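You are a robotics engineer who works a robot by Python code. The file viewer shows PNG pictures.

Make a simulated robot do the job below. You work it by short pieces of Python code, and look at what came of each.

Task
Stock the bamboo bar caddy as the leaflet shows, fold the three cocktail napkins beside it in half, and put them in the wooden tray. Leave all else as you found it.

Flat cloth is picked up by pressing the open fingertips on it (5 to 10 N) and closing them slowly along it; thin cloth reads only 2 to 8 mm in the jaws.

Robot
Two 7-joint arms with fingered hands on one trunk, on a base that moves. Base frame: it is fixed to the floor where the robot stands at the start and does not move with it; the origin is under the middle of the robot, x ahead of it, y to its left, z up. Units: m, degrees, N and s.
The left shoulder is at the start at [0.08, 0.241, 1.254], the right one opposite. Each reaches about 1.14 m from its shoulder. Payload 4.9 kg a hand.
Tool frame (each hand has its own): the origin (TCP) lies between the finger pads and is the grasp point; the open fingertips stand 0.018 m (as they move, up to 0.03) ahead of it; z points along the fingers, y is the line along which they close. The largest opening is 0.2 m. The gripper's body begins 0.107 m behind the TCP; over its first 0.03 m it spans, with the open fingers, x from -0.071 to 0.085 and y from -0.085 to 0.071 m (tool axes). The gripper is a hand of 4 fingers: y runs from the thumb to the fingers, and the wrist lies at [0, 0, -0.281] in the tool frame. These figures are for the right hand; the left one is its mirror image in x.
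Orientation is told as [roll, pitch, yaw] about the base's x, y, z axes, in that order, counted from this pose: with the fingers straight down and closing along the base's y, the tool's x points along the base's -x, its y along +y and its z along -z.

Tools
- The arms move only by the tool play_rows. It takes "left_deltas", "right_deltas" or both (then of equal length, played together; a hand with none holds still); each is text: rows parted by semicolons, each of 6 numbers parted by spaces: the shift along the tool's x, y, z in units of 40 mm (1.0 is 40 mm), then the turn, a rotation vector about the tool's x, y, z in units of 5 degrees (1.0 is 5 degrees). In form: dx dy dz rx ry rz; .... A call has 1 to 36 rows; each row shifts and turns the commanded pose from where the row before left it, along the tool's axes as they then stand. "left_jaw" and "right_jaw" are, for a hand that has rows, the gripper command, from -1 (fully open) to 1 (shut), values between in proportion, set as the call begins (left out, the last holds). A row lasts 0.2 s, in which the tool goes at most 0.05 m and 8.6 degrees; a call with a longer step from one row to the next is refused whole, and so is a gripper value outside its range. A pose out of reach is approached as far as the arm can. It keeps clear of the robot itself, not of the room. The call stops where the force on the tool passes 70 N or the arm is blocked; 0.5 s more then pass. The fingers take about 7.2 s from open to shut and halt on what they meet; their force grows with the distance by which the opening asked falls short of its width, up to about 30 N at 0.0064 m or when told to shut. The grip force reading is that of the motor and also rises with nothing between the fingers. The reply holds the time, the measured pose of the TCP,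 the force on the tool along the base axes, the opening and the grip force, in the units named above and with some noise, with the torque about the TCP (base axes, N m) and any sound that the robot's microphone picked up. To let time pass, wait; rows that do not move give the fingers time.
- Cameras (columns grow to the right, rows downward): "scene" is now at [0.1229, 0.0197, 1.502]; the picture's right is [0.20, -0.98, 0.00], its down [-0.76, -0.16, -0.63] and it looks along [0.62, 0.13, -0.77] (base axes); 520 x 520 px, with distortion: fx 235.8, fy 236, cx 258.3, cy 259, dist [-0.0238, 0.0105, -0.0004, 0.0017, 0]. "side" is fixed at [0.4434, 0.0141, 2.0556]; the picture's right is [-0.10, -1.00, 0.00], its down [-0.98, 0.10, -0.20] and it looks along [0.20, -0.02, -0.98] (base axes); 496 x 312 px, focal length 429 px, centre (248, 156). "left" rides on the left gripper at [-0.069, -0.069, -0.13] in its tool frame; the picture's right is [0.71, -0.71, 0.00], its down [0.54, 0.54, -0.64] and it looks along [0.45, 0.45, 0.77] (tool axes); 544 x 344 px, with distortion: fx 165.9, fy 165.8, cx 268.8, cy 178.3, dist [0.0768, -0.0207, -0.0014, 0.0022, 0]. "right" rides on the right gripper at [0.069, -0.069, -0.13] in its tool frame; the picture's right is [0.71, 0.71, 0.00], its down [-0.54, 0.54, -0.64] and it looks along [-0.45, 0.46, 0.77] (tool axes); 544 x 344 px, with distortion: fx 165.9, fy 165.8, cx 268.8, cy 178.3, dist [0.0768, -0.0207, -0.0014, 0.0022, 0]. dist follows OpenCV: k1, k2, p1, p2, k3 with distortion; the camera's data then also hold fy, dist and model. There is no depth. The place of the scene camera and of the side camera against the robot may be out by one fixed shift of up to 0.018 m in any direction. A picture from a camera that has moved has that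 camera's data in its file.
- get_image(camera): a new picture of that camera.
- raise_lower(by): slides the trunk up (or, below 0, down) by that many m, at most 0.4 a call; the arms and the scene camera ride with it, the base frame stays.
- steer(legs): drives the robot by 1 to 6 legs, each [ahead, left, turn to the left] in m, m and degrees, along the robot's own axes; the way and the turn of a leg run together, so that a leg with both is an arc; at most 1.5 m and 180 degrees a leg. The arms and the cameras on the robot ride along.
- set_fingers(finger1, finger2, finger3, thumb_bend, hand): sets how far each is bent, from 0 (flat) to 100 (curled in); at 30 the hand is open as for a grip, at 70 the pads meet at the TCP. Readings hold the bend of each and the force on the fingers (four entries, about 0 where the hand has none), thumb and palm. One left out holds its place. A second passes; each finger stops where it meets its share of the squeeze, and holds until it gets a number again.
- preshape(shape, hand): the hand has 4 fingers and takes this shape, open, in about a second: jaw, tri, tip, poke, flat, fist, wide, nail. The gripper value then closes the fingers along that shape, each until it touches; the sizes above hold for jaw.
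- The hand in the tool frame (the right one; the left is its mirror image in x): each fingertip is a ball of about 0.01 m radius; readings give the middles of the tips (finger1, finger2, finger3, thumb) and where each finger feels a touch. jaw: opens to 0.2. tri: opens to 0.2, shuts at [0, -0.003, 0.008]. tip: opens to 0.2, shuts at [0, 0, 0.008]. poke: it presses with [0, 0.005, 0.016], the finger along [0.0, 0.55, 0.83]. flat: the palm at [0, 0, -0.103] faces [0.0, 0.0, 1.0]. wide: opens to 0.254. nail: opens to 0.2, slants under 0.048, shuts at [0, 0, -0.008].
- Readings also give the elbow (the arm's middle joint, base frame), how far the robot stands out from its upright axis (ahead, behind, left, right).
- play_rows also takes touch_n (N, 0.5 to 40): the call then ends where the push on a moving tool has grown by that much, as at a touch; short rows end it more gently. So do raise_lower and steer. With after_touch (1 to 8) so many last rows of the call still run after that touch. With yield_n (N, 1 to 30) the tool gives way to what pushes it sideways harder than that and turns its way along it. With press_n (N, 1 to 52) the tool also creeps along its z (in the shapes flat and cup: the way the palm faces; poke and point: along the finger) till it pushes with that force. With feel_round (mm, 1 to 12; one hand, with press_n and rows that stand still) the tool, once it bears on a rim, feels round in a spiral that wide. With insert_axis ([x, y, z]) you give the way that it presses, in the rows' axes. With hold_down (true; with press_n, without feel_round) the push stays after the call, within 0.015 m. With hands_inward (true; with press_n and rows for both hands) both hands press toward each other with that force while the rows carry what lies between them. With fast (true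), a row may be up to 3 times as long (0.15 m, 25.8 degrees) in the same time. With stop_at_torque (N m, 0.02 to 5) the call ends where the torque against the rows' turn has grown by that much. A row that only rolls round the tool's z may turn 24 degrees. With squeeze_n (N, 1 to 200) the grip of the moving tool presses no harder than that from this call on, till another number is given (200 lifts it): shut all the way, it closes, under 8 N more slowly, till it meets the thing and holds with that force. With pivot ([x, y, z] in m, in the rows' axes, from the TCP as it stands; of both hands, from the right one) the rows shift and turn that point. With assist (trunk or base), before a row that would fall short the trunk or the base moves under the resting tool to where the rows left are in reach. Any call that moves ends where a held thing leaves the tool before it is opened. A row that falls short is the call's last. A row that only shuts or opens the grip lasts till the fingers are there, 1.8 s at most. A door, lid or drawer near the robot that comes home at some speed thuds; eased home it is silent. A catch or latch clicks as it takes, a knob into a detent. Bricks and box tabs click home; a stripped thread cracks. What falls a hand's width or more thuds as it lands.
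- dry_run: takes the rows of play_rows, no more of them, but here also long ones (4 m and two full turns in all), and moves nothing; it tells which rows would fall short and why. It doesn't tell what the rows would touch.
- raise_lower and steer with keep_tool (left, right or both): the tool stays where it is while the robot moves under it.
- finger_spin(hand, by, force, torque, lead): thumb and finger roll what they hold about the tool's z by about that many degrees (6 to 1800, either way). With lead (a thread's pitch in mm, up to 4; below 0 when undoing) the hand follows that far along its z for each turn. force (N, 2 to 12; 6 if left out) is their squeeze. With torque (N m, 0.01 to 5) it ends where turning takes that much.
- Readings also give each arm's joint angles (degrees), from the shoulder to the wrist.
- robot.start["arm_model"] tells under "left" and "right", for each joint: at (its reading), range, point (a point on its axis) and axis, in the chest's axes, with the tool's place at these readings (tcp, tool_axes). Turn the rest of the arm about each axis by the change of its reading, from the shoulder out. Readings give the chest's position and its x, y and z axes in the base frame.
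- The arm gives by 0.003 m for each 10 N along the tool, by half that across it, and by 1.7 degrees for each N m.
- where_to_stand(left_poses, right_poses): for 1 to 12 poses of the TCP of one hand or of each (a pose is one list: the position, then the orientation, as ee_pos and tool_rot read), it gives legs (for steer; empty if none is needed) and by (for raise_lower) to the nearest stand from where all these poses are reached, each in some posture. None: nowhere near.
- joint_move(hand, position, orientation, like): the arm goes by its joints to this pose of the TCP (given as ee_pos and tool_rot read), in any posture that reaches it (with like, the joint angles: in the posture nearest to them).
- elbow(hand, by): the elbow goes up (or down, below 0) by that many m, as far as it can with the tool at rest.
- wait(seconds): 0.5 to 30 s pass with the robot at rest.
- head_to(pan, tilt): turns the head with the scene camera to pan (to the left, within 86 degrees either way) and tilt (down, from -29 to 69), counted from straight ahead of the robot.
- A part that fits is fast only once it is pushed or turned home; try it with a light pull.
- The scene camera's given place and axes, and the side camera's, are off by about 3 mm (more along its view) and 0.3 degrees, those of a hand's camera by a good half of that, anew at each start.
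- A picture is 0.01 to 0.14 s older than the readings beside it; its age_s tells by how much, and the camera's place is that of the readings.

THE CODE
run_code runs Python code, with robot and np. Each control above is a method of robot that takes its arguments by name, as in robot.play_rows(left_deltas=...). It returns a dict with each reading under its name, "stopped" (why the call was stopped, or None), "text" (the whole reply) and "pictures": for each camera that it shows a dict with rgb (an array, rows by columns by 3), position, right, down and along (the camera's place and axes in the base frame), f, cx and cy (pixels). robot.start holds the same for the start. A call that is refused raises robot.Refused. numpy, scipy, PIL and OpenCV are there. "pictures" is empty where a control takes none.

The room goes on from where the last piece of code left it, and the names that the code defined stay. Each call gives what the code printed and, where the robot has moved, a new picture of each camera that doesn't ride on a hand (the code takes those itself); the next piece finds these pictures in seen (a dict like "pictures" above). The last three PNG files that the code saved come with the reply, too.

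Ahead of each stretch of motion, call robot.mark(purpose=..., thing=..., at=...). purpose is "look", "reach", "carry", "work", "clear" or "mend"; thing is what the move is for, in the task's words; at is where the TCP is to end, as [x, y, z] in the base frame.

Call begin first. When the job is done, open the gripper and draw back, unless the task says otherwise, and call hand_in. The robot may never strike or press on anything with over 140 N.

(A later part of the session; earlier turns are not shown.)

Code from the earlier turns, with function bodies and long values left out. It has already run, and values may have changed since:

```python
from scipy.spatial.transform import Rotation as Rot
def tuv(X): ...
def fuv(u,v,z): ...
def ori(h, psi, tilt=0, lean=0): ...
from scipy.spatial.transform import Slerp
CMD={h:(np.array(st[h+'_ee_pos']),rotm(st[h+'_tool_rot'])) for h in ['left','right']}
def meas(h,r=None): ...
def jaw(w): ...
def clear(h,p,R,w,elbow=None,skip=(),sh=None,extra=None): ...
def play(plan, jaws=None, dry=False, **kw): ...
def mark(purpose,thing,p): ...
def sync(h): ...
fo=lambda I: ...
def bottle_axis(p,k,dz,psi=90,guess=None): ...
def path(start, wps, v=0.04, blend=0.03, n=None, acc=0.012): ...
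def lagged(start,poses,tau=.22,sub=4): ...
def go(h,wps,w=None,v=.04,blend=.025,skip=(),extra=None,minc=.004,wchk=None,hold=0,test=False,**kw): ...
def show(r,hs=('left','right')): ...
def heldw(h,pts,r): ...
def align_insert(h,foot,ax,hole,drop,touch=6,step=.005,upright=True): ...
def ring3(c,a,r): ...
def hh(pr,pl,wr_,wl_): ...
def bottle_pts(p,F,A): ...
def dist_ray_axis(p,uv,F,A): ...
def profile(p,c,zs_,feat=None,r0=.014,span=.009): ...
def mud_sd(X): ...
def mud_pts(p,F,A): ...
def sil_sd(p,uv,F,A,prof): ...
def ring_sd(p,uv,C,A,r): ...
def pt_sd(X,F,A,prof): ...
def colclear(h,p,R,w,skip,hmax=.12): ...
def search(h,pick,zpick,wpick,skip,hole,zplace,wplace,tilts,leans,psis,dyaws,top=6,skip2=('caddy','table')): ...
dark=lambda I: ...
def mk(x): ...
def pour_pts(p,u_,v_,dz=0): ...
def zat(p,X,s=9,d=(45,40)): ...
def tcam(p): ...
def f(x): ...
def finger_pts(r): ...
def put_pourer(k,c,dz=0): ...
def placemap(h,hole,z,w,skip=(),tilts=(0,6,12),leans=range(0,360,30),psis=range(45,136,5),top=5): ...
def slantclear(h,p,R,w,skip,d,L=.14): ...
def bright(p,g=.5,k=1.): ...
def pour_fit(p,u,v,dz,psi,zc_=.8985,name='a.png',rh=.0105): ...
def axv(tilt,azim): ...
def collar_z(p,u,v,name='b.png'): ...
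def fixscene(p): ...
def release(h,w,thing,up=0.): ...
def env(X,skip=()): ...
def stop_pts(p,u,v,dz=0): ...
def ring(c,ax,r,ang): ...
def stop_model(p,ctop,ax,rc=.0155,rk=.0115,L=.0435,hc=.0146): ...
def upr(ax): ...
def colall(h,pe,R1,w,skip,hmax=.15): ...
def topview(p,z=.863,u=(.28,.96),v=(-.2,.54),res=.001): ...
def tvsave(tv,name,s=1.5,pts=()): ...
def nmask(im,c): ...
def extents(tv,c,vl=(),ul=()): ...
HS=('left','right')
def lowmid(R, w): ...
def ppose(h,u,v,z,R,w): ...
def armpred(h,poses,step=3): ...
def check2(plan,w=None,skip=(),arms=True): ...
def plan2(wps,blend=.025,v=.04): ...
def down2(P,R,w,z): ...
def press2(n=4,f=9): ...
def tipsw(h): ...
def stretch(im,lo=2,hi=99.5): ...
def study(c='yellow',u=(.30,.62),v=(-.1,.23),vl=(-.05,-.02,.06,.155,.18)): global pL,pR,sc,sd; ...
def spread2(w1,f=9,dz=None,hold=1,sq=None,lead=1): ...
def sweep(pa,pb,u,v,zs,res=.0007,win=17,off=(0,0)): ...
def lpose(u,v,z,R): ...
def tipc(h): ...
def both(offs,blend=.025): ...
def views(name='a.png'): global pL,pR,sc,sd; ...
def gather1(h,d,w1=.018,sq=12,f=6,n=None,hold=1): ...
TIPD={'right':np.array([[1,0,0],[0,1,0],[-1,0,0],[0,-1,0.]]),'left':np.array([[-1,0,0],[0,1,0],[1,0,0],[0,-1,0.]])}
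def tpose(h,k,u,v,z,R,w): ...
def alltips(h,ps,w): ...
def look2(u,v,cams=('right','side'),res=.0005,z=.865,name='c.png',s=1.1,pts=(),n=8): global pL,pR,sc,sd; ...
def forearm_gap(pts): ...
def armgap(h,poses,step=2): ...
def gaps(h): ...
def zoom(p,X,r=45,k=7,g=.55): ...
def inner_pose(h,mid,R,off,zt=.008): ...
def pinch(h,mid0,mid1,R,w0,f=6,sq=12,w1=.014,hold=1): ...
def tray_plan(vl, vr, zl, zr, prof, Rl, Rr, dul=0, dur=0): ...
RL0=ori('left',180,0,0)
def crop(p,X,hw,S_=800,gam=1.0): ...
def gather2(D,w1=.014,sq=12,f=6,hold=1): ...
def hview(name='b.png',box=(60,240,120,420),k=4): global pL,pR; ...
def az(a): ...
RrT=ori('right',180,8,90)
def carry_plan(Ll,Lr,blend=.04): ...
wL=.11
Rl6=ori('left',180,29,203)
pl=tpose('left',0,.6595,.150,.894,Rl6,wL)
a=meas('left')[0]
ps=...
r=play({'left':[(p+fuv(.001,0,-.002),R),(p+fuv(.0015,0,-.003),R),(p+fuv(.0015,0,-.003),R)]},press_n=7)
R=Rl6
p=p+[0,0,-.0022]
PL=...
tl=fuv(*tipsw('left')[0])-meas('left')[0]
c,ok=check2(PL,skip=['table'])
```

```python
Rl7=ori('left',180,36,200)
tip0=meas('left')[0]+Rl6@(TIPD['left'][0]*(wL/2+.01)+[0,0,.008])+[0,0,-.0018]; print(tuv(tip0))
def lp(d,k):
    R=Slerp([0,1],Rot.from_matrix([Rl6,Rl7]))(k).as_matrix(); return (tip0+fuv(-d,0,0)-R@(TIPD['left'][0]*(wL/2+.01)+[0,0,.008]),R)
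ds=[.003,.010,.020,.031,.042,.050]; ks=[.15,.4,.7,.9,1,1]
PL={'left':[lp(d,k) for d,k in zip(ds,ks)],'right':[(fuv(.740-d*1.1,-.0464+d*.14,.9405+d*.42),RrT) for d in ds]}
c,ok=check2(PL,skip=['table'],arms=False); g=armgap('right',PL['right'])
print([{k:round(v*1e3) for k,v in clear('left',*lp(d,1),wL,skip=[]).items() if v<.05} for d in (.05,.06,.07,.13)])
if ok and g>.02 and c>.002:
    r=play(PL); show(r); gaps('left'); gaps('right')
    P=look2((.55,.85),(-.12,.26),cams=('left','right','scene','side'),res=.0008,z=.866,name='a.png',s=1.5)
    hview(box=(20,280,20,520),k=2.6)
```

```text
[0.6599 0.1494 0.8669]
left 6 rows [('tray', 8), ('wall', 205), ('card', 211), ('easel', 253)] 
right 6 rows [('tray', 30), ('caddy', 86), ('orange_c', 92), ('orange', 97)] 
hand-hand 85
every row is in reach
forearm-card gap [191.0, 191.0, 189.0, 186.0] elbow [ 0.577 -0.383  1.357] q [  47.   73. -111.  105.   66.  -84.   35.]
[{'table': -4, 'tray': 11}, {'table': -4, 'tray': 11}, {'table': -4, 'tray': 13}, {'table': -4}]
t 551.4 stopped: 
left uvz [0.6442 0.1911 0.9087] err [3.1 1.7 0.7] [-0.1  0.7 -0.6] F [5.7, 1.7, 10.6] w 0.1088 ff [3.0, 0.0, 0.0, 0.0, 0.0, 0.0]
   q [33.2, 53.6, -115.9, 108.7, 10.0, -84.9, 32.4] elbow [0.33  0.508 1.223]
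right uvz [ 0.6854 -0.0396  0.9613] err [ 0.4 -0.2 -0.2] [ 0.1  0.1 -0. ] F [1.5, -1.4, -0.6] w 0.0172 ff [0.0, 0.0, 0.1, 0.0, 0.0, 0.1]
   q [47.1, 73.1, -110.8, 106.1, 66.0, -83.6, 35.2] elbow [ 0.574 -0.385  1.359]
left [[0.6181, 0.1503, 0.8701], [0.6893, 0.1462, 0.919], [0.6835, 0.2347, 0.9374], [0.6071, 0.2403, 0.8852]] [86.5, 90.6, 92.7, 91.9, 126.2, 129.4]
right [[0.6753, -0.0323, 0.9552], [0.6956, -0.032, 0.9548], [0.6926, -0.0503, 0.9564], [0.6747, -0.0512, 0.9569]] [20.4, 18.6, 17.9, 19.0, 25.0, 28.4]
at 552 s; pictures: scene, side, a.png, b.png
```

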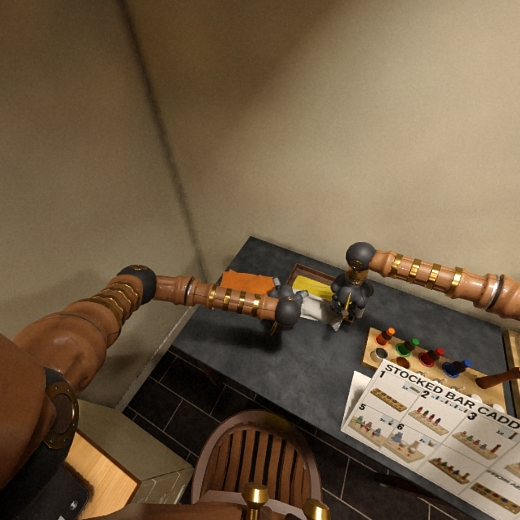

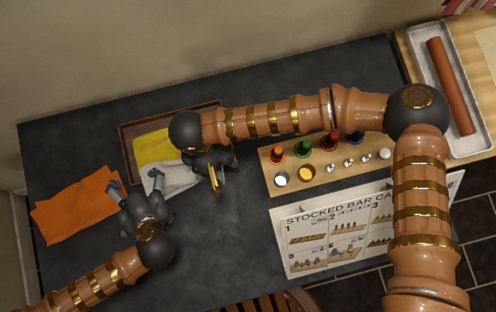

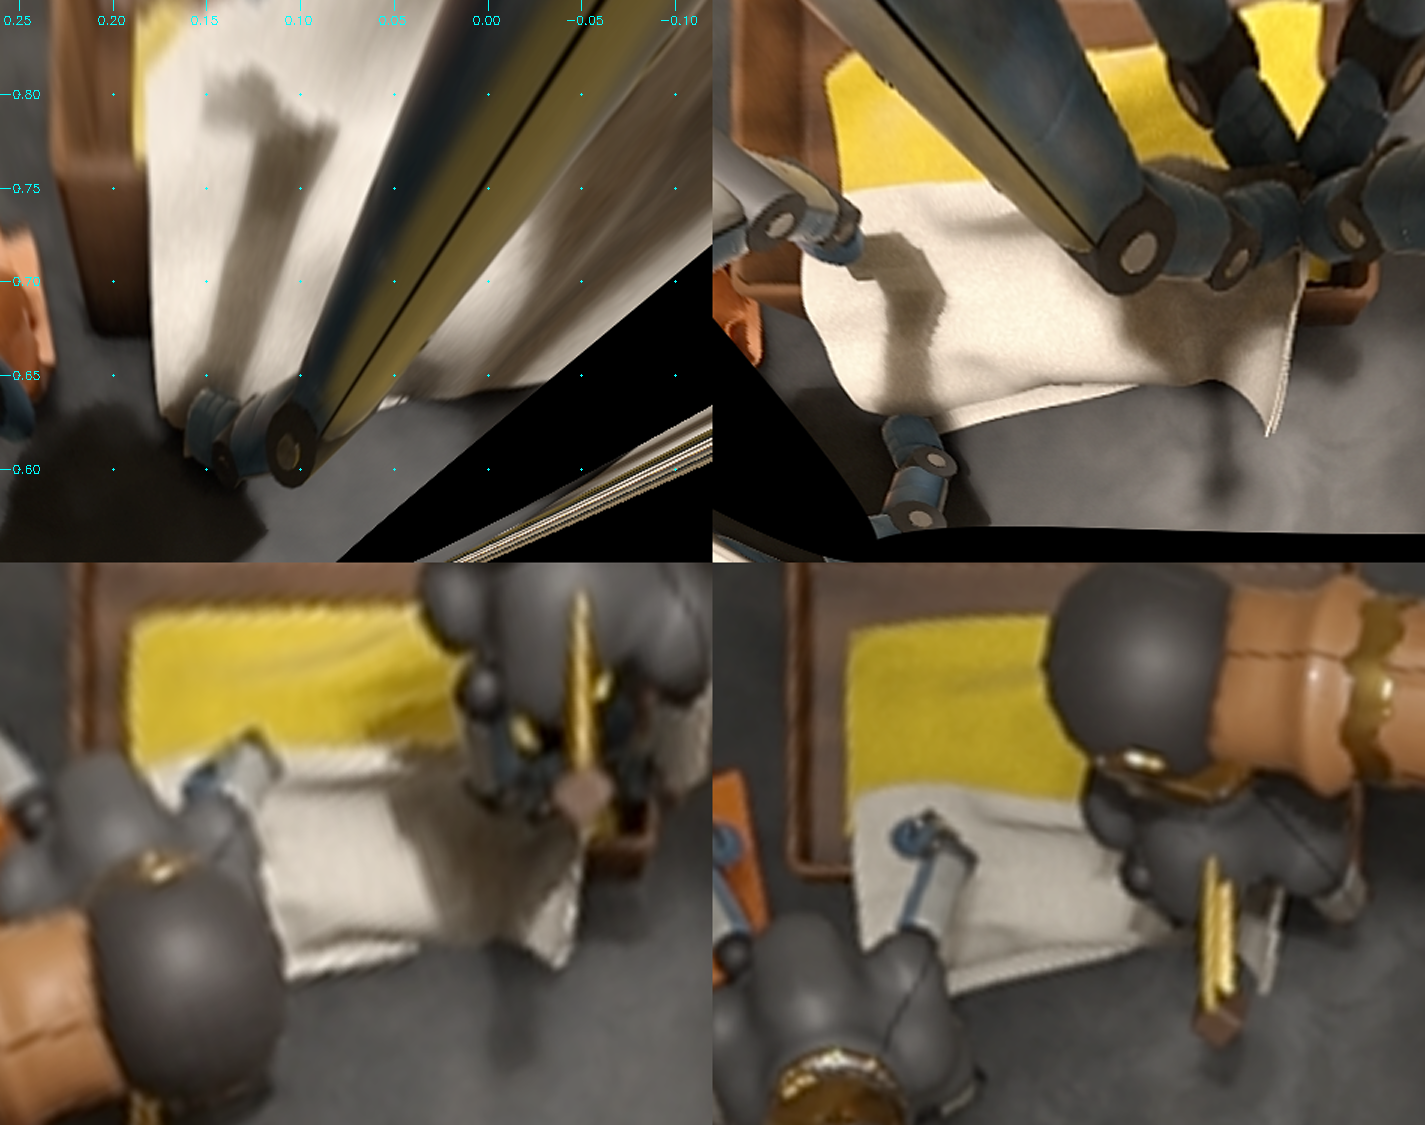

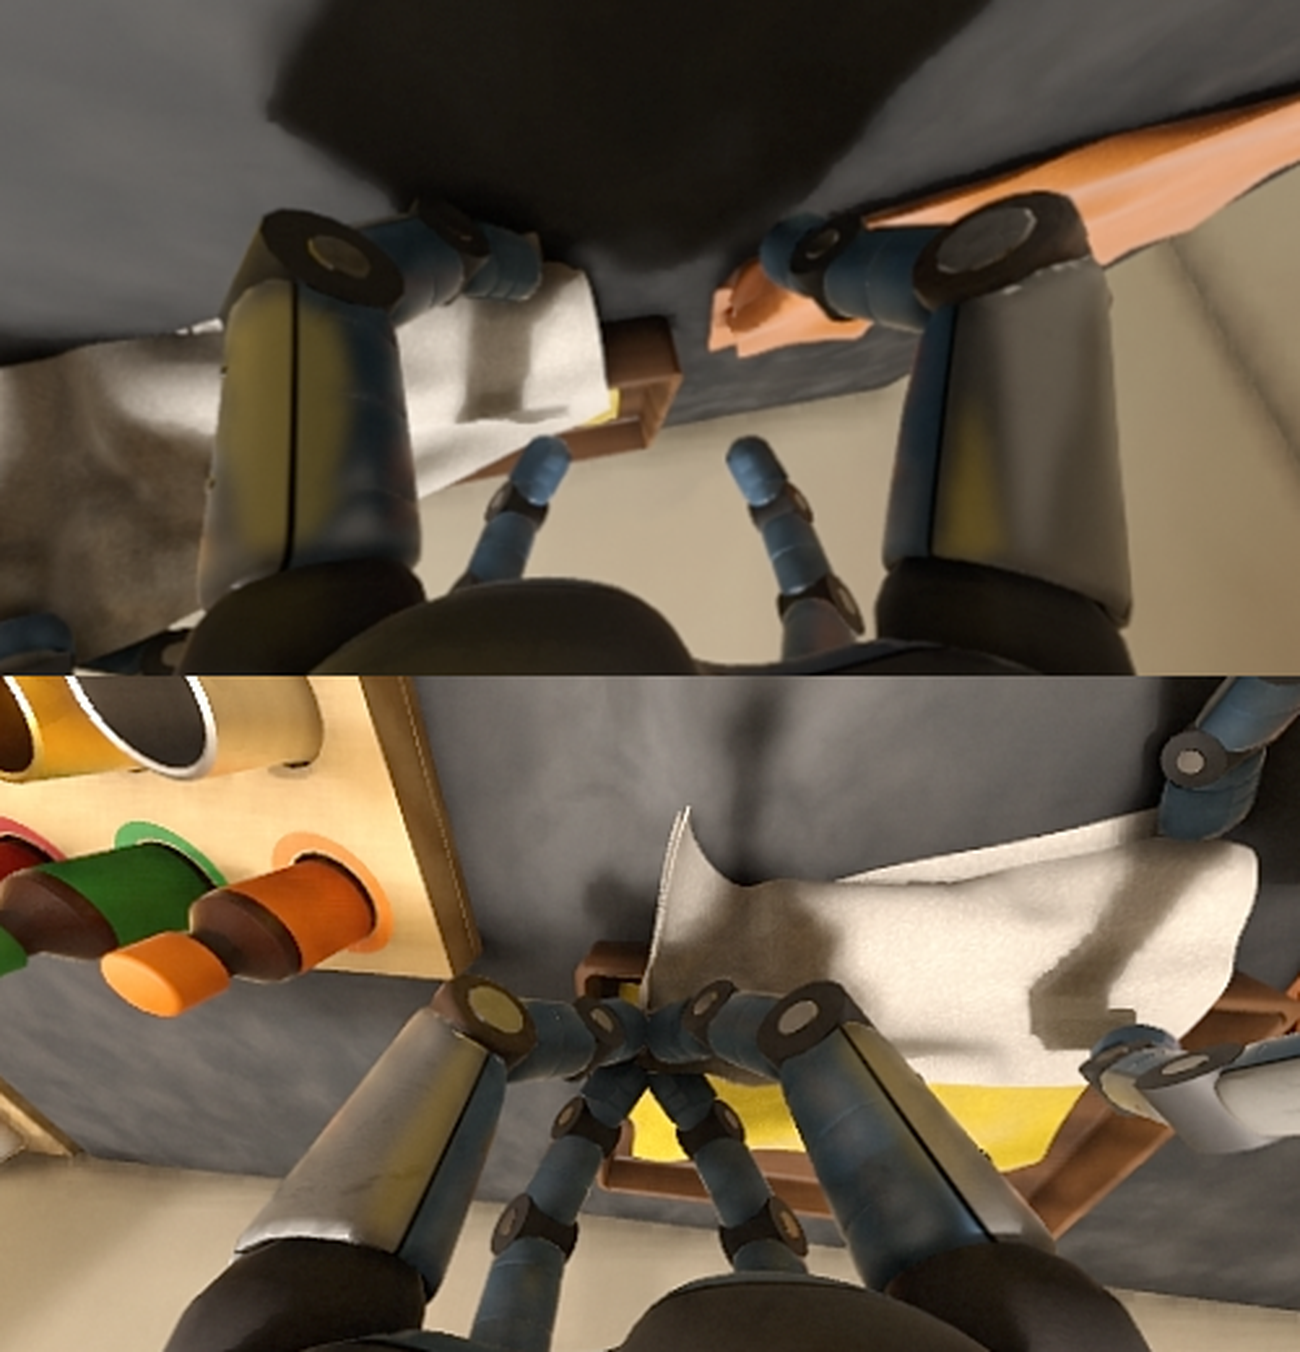

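```python
tip0=tip0+[0,0,.0012]
ds=[.056,.067,.08,.093,.106,.119,.131,.141,.147,.149]; ks=[1,1,1,.95,.85,.7,.55,.4,.3,.25]
ru=np.interp(ds,[.05,.10,.149],[.685,.640,.607]); rz=np.interp(ds,[.05,.09,.149],[.9615,.966,.945]); rv=np.interp(ds,[.05,.09,.149],[-.0394,-.038,-.043])
PL={'left':[lp(d,k) for d,k in zip(ds,ks)],'right':[(fuv(a,b,c),RrT) for a,b,c in zip(ru,rv,rz)]}
print(np.round([np.linalg.norm(tip0+fuv(-d+.006,0,.003)-(b[0]+fuv(0,.008,-.006))) for d,b in zip(ds,PL['right'])],3))
c,ok=check2(PL,skip=['table'],arms=True); g=armgap('right',PL['right'])
if ok and g>.02 and c>.002:
    r=play(PL); show(r); gaps('left'); gaps('right')
    P=look2((.46,.76),(-.12,.26),cams=('left','right','scene','side'),res=.0008,z=.866,name='a.png',s=1.5)
    hview(box=(20,280,20,520),k=2.6)
```

```text
[0.211 0.212 0.213 0.213 0.213 0.214 0.215 0.215 0.216 0.216]
left 10 rows [('tray', 11), ('card', 211), ('easel', 250), ('caddy', 258)] (array([  39.,   53., -123.,  119.,   12.,  -90.,   34.]), array([0.299, 0.53 , 1.216]), [('tray', 13), ('card', 211), ('easel', 260)])
right 10 rows [('tray', 45), ('steel', 87), ('caddy', 88), ('orange_c', 90)] (array([  50.,   71., -116.,  115.,   61.,  -85.,   44.]), array([ 0.561, -0.4  ,  1.338]), [('tray', 46), ('steel', 81), ('caddy', 81)])
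hand-hand 85
every row is in reach
forearm-card gap [183.0, 172.0, 156.0, 141.0, 130.0, 129.0] elbow [ 0.561 -0.4    1.338] q [  50.   71. -116.  115.   61.  -85.   44.]
t 554.1 stopped: 
left uvz [0.5497 0.1914 0.9078] err [4.2 1.5 2.2] [-0.4  0.6 -0.9] F [6.8, 1.3, 12.2] w 0.1096 ff [8.4, 0.1, 0.0, 0.0, 0.0, 0.0]
   q [39.5, 52.6, -122.8, 119.0, 10.8, -91.1, 34.7] elbow [0.296 0.53  1.213]
right uvz [ 0.6071 -0.0429  0.9455] err [0.1 0.1 0.5] [ 0.1  0.2 -0. ] F [1.3, 1.3, 1.9] w 0.0172 ff [0.0, 0.1, 0.1, 0.1, 0.1, 0.0]
   q [50.0, 71.0, -115.8, 115.8, 60.8, -84.7, 43.7] elbow [ 0.559 -0.401  1.34 ]
left [[0.5161, 0.1502, 0.8705], [0.5959, 0.147, 0.9149], [0.5911, 0.2359, 0.932], [0.5103, 0.24, 0.8867]] [91.4, 90.6, 92.7, 91.4, 129.4, 129.4]
right [[0.597, -0.0356, 0.9394], [0.6174, -0.0353, 0.939], [0.6143, -0.0536, 0.9406], [0.5965, -0.0545, 0.9411]] [20.4, 18.6, 17.9, 19.0, 25.0, 28.4]
at 554 s; pictures: scene, side, a.png, b.png
```

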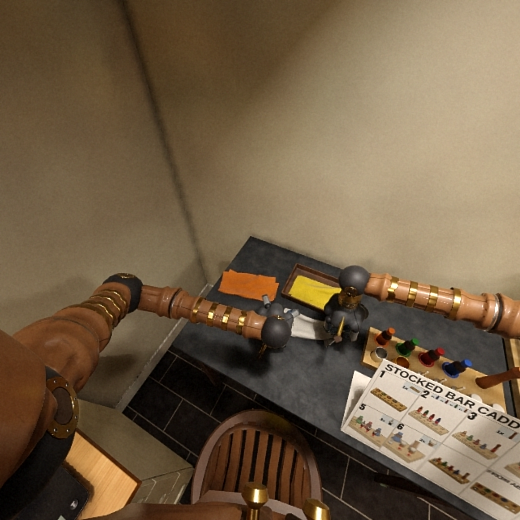

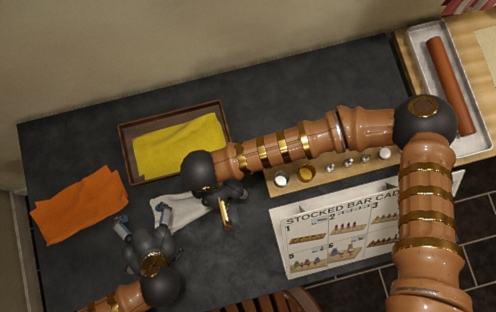

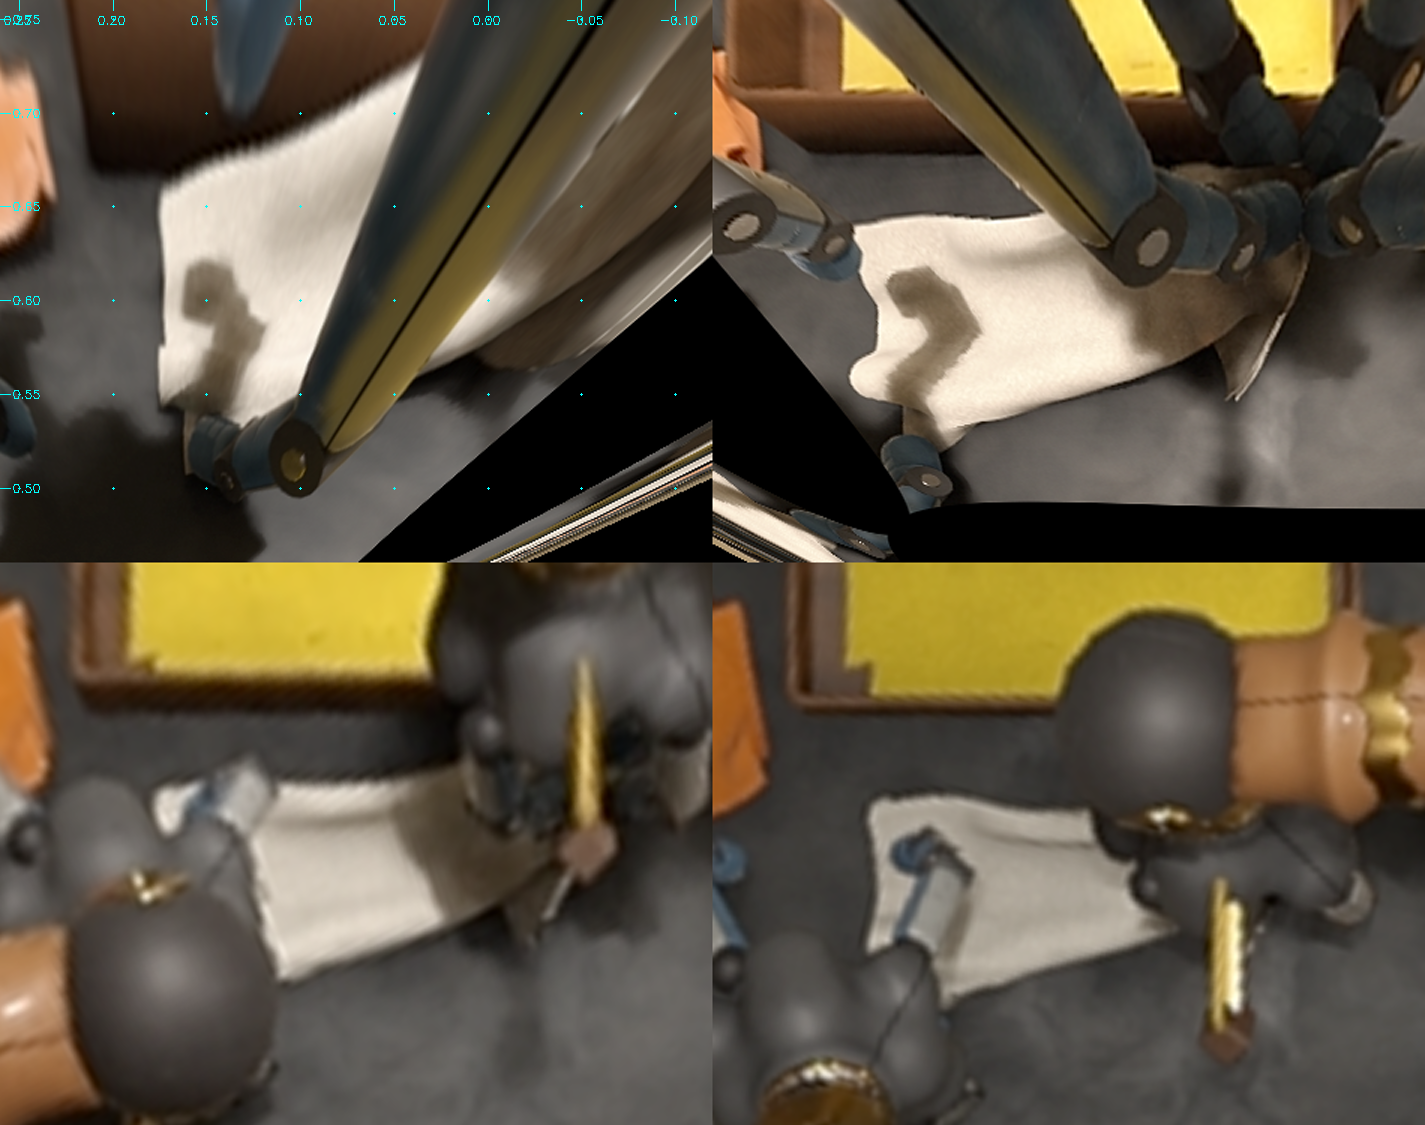

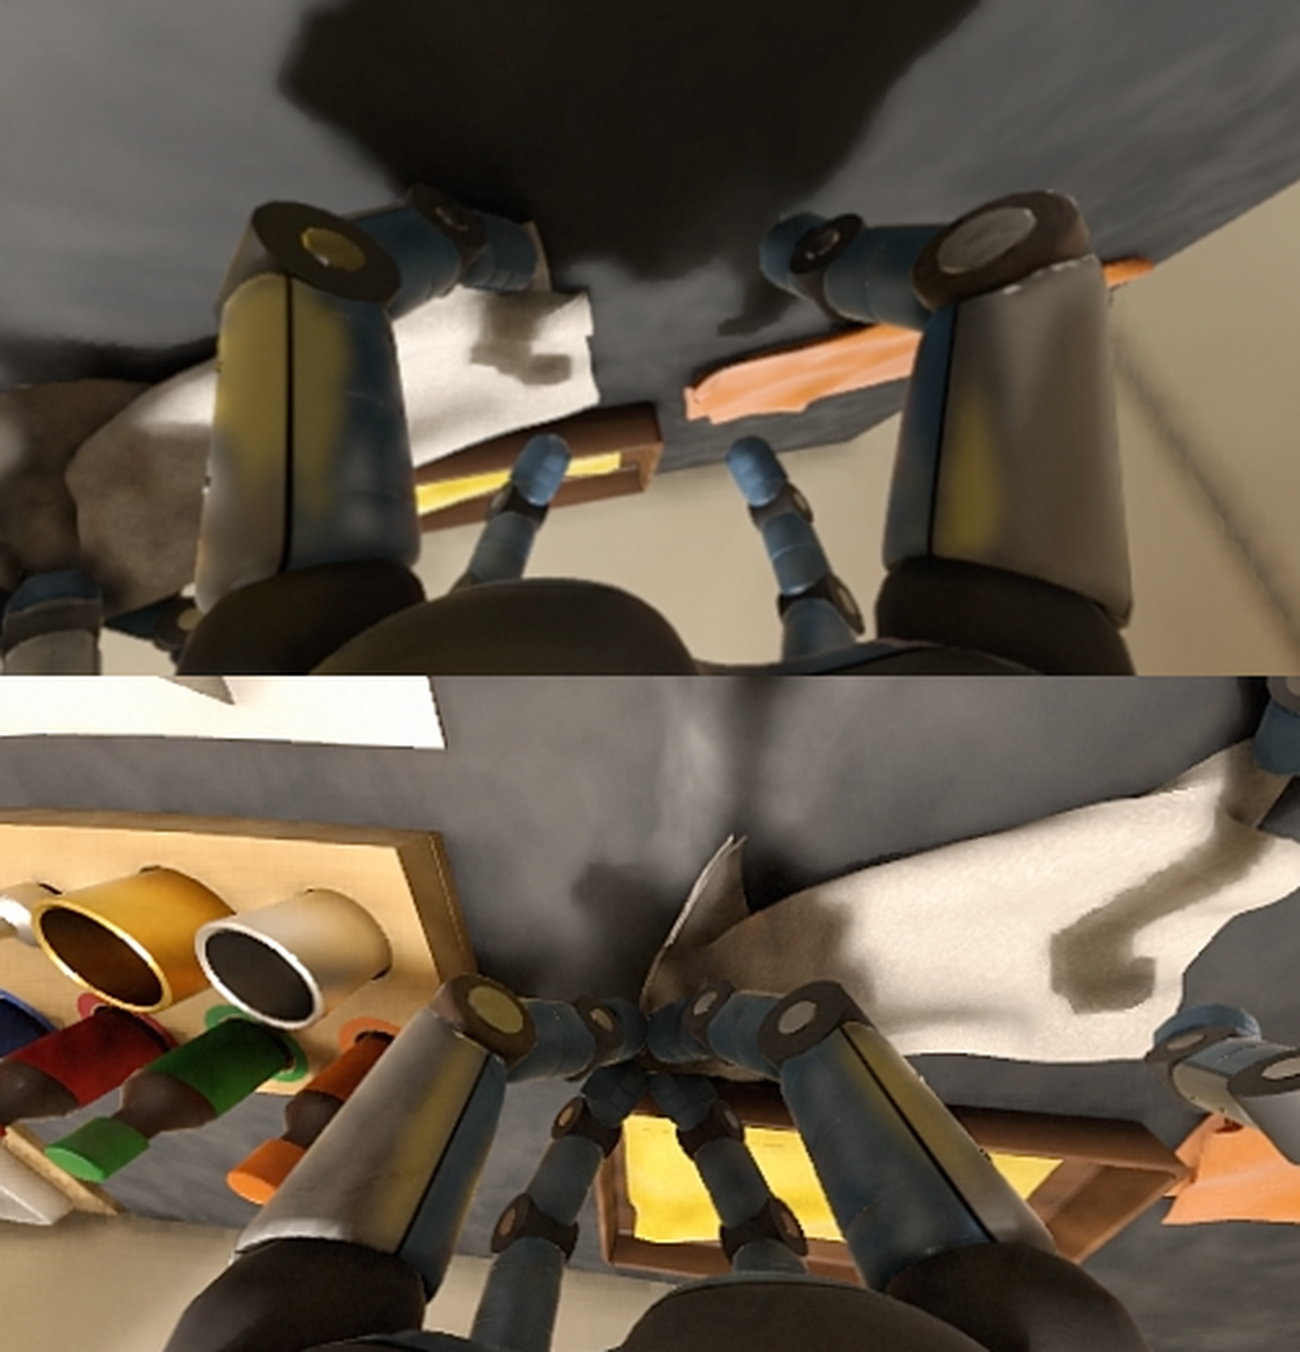

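```python
for h in HS: sync(h)
a,Ra=meas('left'); wP=.0436
pl=tpose('left',0,.590,.152,.897,RL0,wP); print(alltips('left',pl,wP))
PL={'left':path(CMD['left'],[(a+fuv(0,0,.028),Ra,.012),(pl[0]+fuv(-.01,0,.02),ori('left',180,6,203),.02),(pl[0],RL0,.01)],blend=.02,n=14),
    'right':path(CMD['right'],[(fuv(.612,-.040,.925),RrT,.005)],n=14)}
c,ok=check2(PL,{'left':wP},skip=['table']); g=armgap('right',PL['right'])
if ok and g>.02 and c>.004:
    mark('reach','white napkin',pl[0]+fuv(0,0,-.024))
    r=play(PL,{'left':jaw(wP)}); show(r); gaps('left'); gaps('right')
    P=look2((.48,.70),(-.08,.24),cams=('left','right','scene','side'),res=.0006,z=.866,name='a.png',s=1.5)
    hview(box=(20,280,20,520),k=2.6)
```

```text
[[0.59  0.152 0.897]
 [0.635 0.152 0.897]
 [0.635 0.197 0.897]
 [0.59  0.197 0.897]]
left 14 rows [('tray', 24), ('card', 222), ('easel', 251), ('caddy', 262)] (array([ 30.,  53., -98.,  96.,  52., -87.,  10.]), array([0.349, 0.492, 1.23 ]), [('tray', 25), ('card', 223), ('easel', 263)])
right 14 rows [('tray', 41), ('caddy', 80), ('steel', 83), ('orange', 90)] (array([  49.,   70., -117.,  112.,   60.,  -83.,   43.]), array([ 0.56 , -0.393,  1.328]), [('tray', 35), ('caddy', 74), ('steel', 78)])
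hand-hand 54
every row is in reach
forearm-card gap [129.0, 128.0, 126.0, 125.0, 123.0, 122.0, 121.0, 120.0] elbow [ 0.56  -0.393  1.328] q [  49.   70. -117.  112.   60.  -83.   43.]
OFF left [-0.0034 -0.0005 -0.0058]
t 557.3 stopped: 
left uvz [0.609  0.1745 0.8992] err [0. 0. 0.] [0. 0. 0.] F [0.5, 0.1, -0.2] w 0.0436 ff [0.1, 0.0, 0.1, 0.0, 0.1, 0.1]
   q [29.6, 52.5, -98.5, 96.9, 51.2, -88.6, 10.4] elbow [0.348 0.49  1.226]
right uvz [ 0.6124 -0.0407  0.9252] err [ 0.5 -0.7  0.2] [ 0.  -0.2  0. ] F [0.8, -0.1, 1.3] w 0.0172 ff [0.0, 0.1, 0.1, 0.0, 0.0, 0.0]
   q [49.3, 69.6, -116.9, 113.3, 59.1, -83.5, 43.1] elbow [ 0.557 -0.394  1.33 ]
left [[0.5856, 0.1526, 0.891], [0.6306, 0.153, 0.8899], [0.63, 0.1967, 0.8922], [0.5865, 0.1973, 0.8926]] [45.0, 43.7, 43.5, 44.8, 62.6, 62.5]
right [[0.6023, -0.0334, 0.919], [0.6226, -0.0332, 0.9188], [0.6196, -0.0514, 0.9204], [0.6017, -0.0523, 0.9208]] [20.4, 18.6, 17.9, 19.0, 25.0, 28.4]
at 557 s; pictures: scene, side, a.png, b.png
```

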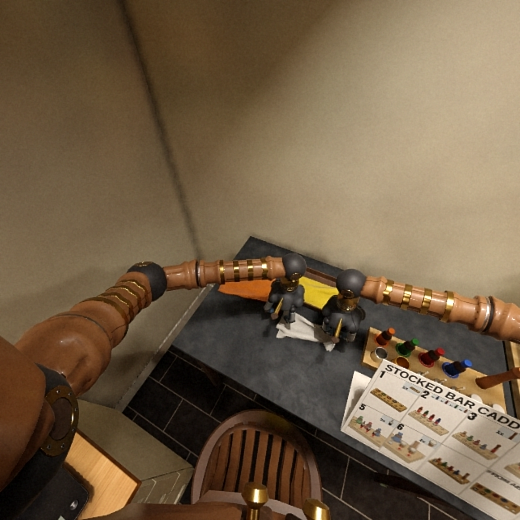

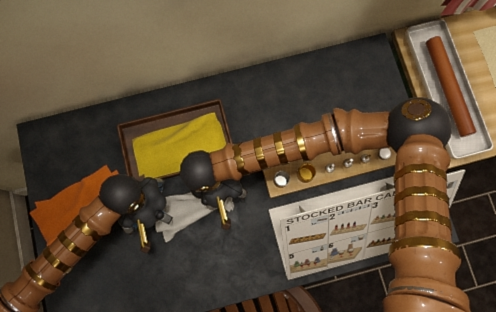

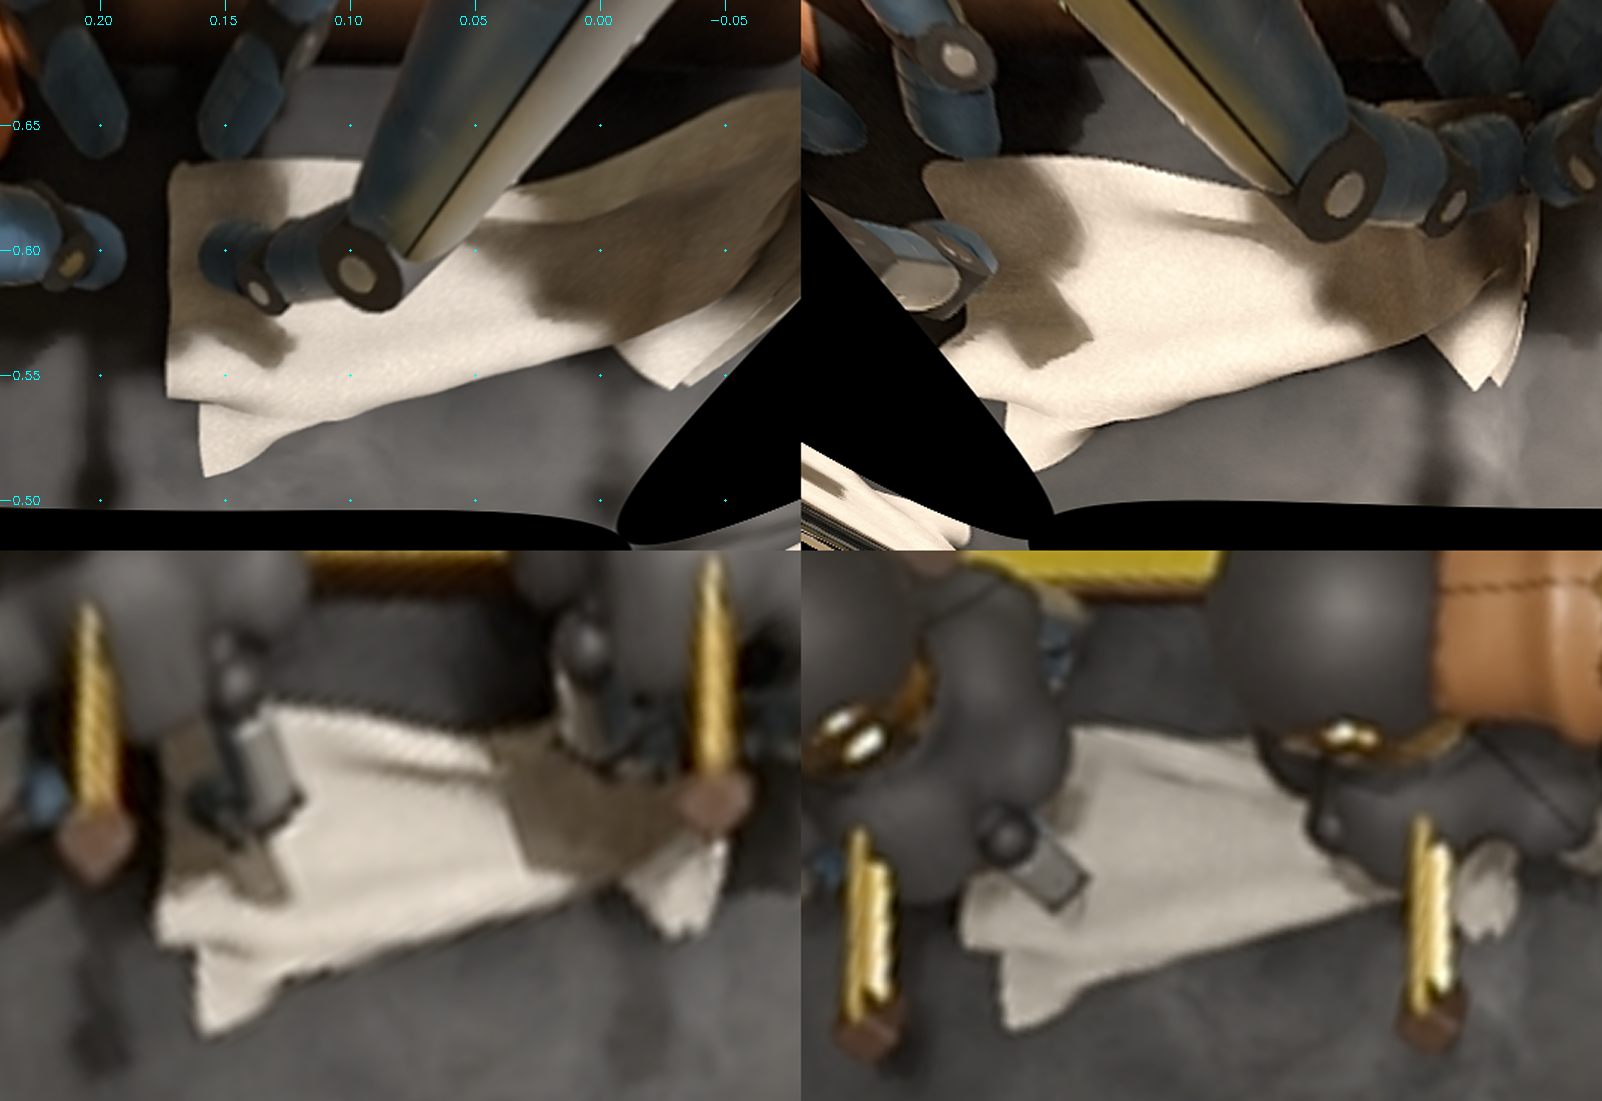

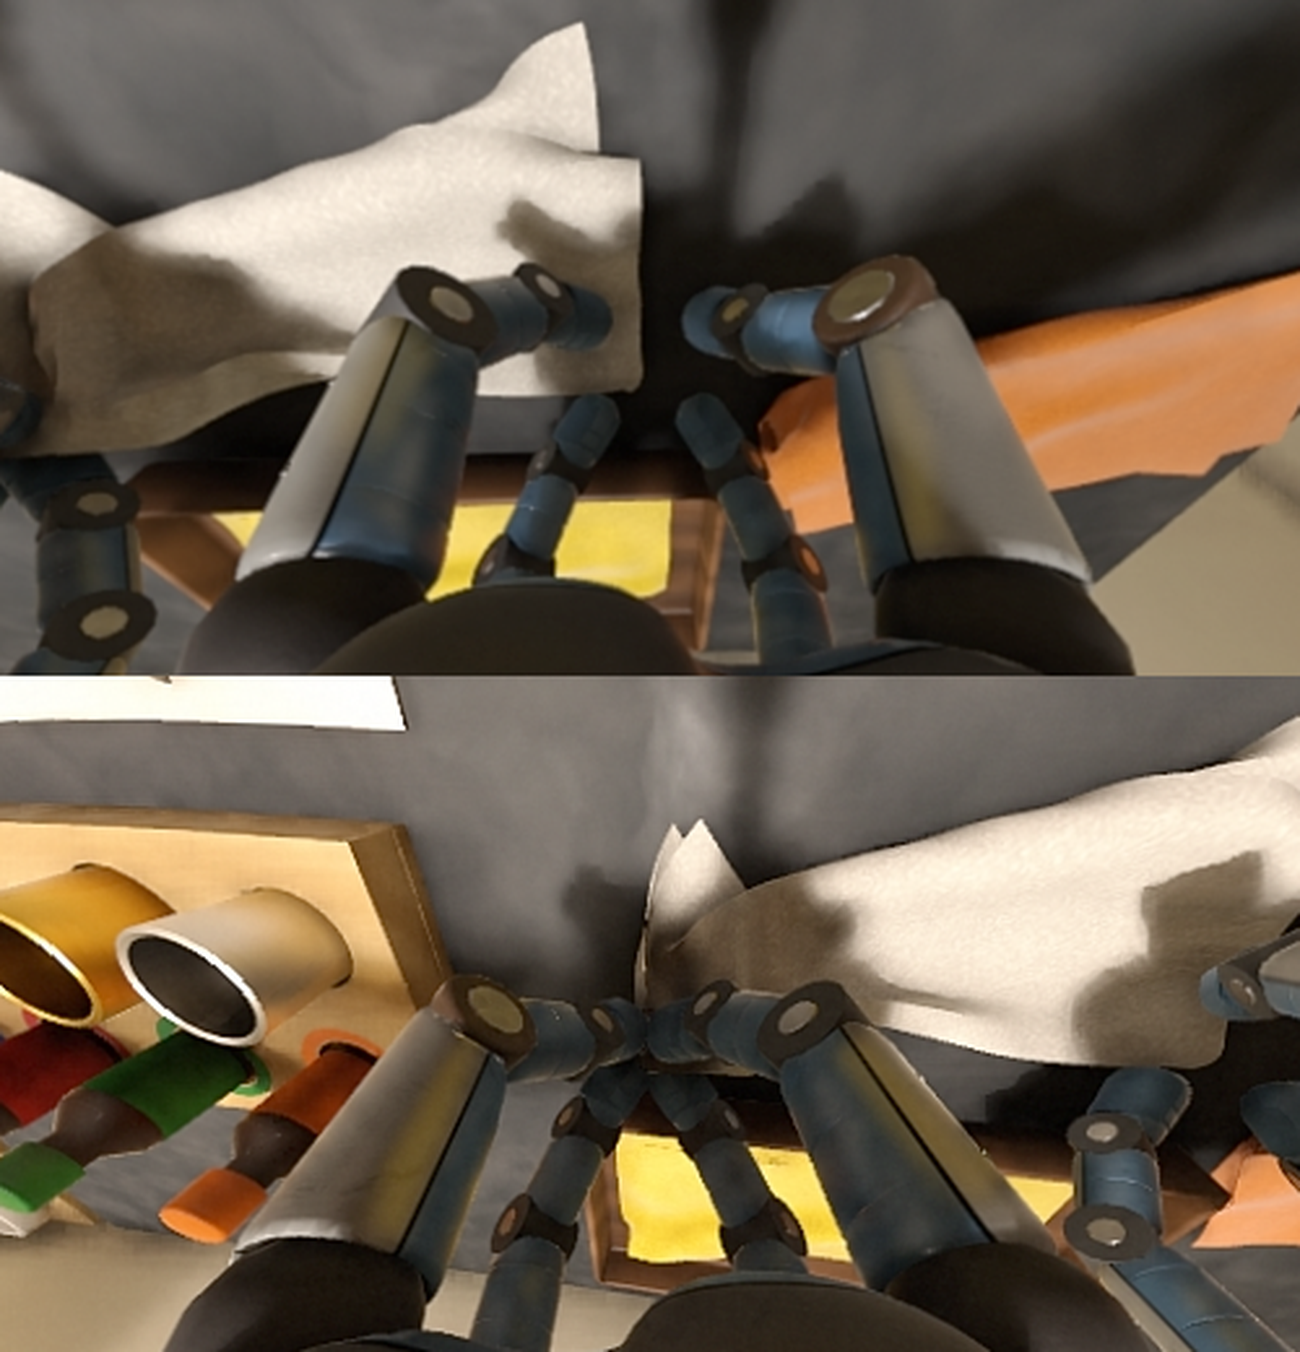

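```python
sync('left')
pl=tpose('left',0,.5935,.151,.8735,RL0,wP)
ps=path(CMD['left'],[(pl[0]+fuv(0,0,.008),RL0,.008),(pl[0],RL0,.008)],blend=.006)
print({k:round(v*1e3) for k,v in clear('left',*pl,wP,skip=['table']).items() if v<.05})
r=play({'left':ps}); sync('left'); p,R=CMD['left']
r=play({'left':[(p+[0,0,-.002],R),(p+[0,0,-.003],R),(p+[0,0,-.003],R)]},press_n=7); show(r,('left',)); gaps('left')
P=look2((.54,.70),(.08,.24),cams=('left','right'),res=.00025,z=.866,name='a.png',s=1.1)
```

```text
{'tray': 10}
t 559.3 stopped: 
left uvz [0.6161 0.1725 0.8792] err [0. 0. 0.] [0. 0. 0.] F [-2.7, -0.6, 10.0] w 0.0444 ff [0.0, 0.4, 4.2, 0.0, 0.0, 0.0]
   q [29.3, 51.7, -98.8, 93.8, 51.2, -85.4, 9.0] elbow [0.346 0.485 1.22 ]
left [[0.5943, 0.1503, 0.8712], [0.6382, 0.1501, 0.8713], [0.6369, 0.1946, 0.8717], [0.5934, 0.1949, 0.8719]] [43.8, 44.5, 43.5, 44.6, 61.4, 63.3]
at 559 s; pictures: scene, side, a.png
```

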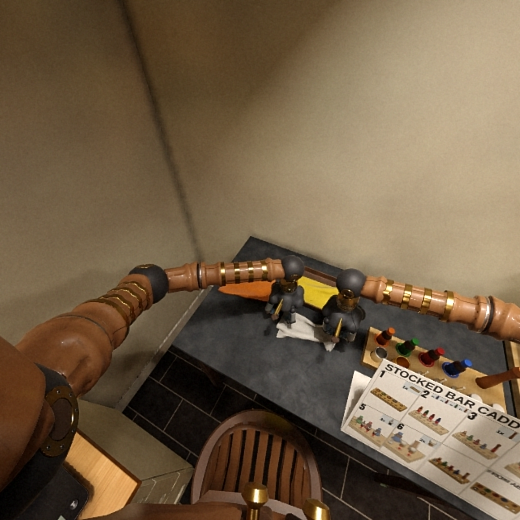

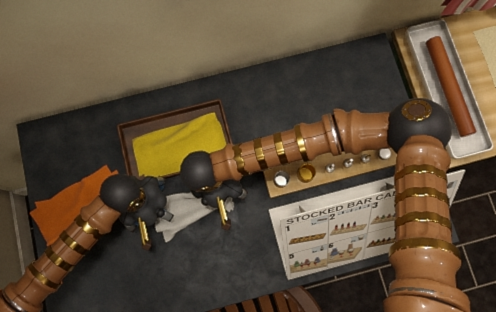

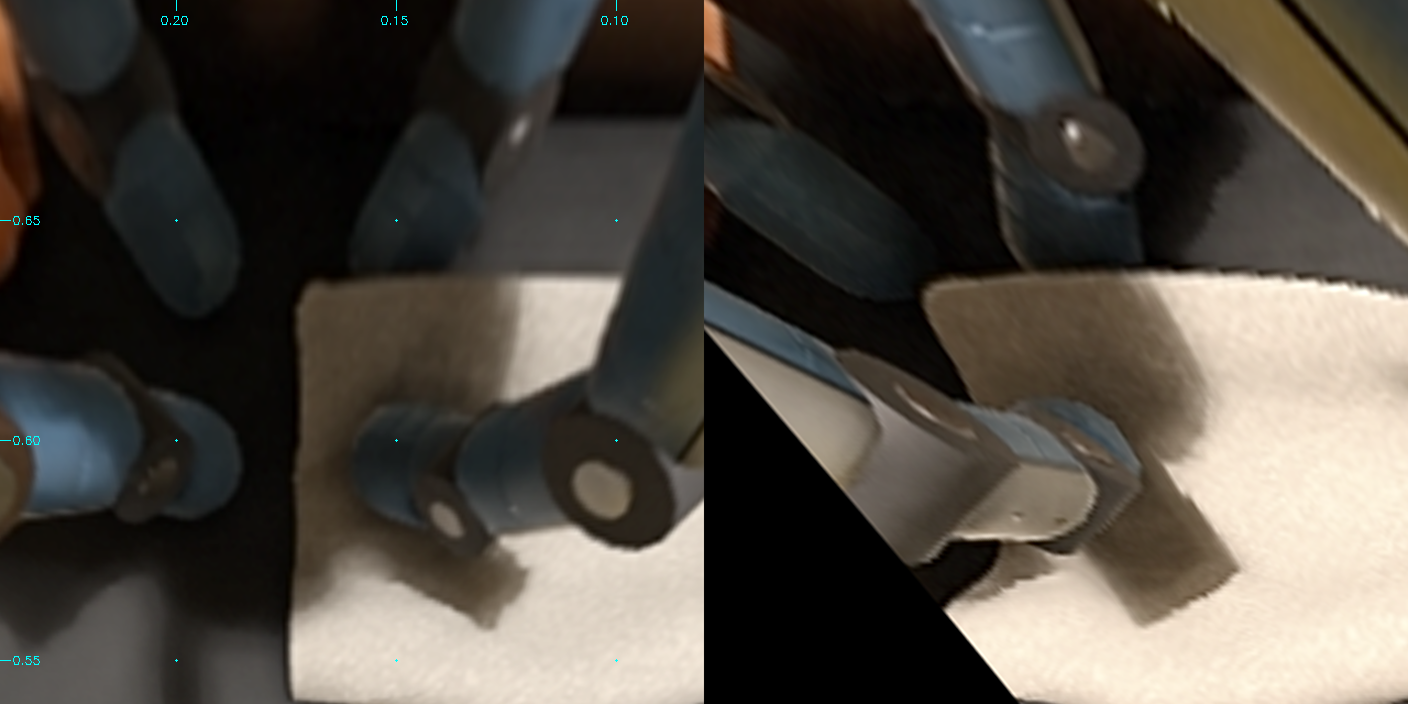

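```python
r=gather2({'left':fuv(-.010,-.011,-.003)}); show(r,('left',)); gaps('left')
sync('left')
r=play({'left':[CMD['left']]*3},{'left':1},press_n=3,squeeze_n=12); show(r,('left',)); g=gaps('left')
P=look2((.54,.70),(.08,.24),cams=('left','right'),res=.00025,z=.866,name='a.png',s=1.1)
```

```text
t 560.8 stopped: 
left uvz [0.607  0.1635 0.8755] err [0. 0. 0.] [0. 0. 0.] F [0.3, 2.9, 7.2] w 0.0202 ff [0.0, 0.1, 0.0, 0.1, 0.0, 0.0]
   q [29.1, 51.0, -99.4, 94.8, 50.1, -85.7, 10.4] elbow [0.345 0.483 1.216]
left [[0.597, 0.1548, 0.8712], [0.6168, 0.1573, 0.8719], [0.6111, 0.1706, 0.8734], [0.5973, 0.1728, 0.8704]] [20.0, 14.5, 14.3, 18.0, 21.2, 24.9]
t 561.6 stopped: 
left uvz [0.6064 0.1625 0.8759] err [0. 0. 0.] [0. 0. 0.] F [-0.2, 2.2, 4.1] w 0.02 ff [0.0, 0.0, 0.1, 0.0, 0.1, 0.1]
   q [29.0, 51.0, -99.4, 94.9, 50.1, -85.9, 10.5] elbow [0.344 0.482 1.215]
left [[0.5964, 0.1538, 0.8716], [0.6171, 0.1558, 0.8722], [0.6105, 0.1696, 0.8738], [0.5965, 0.1721, 0.8707]] [20.8, 15.3, 14.5, 18.3, 21.2, 26.2]
at 562 s; pictures: scene, side, a.png
```

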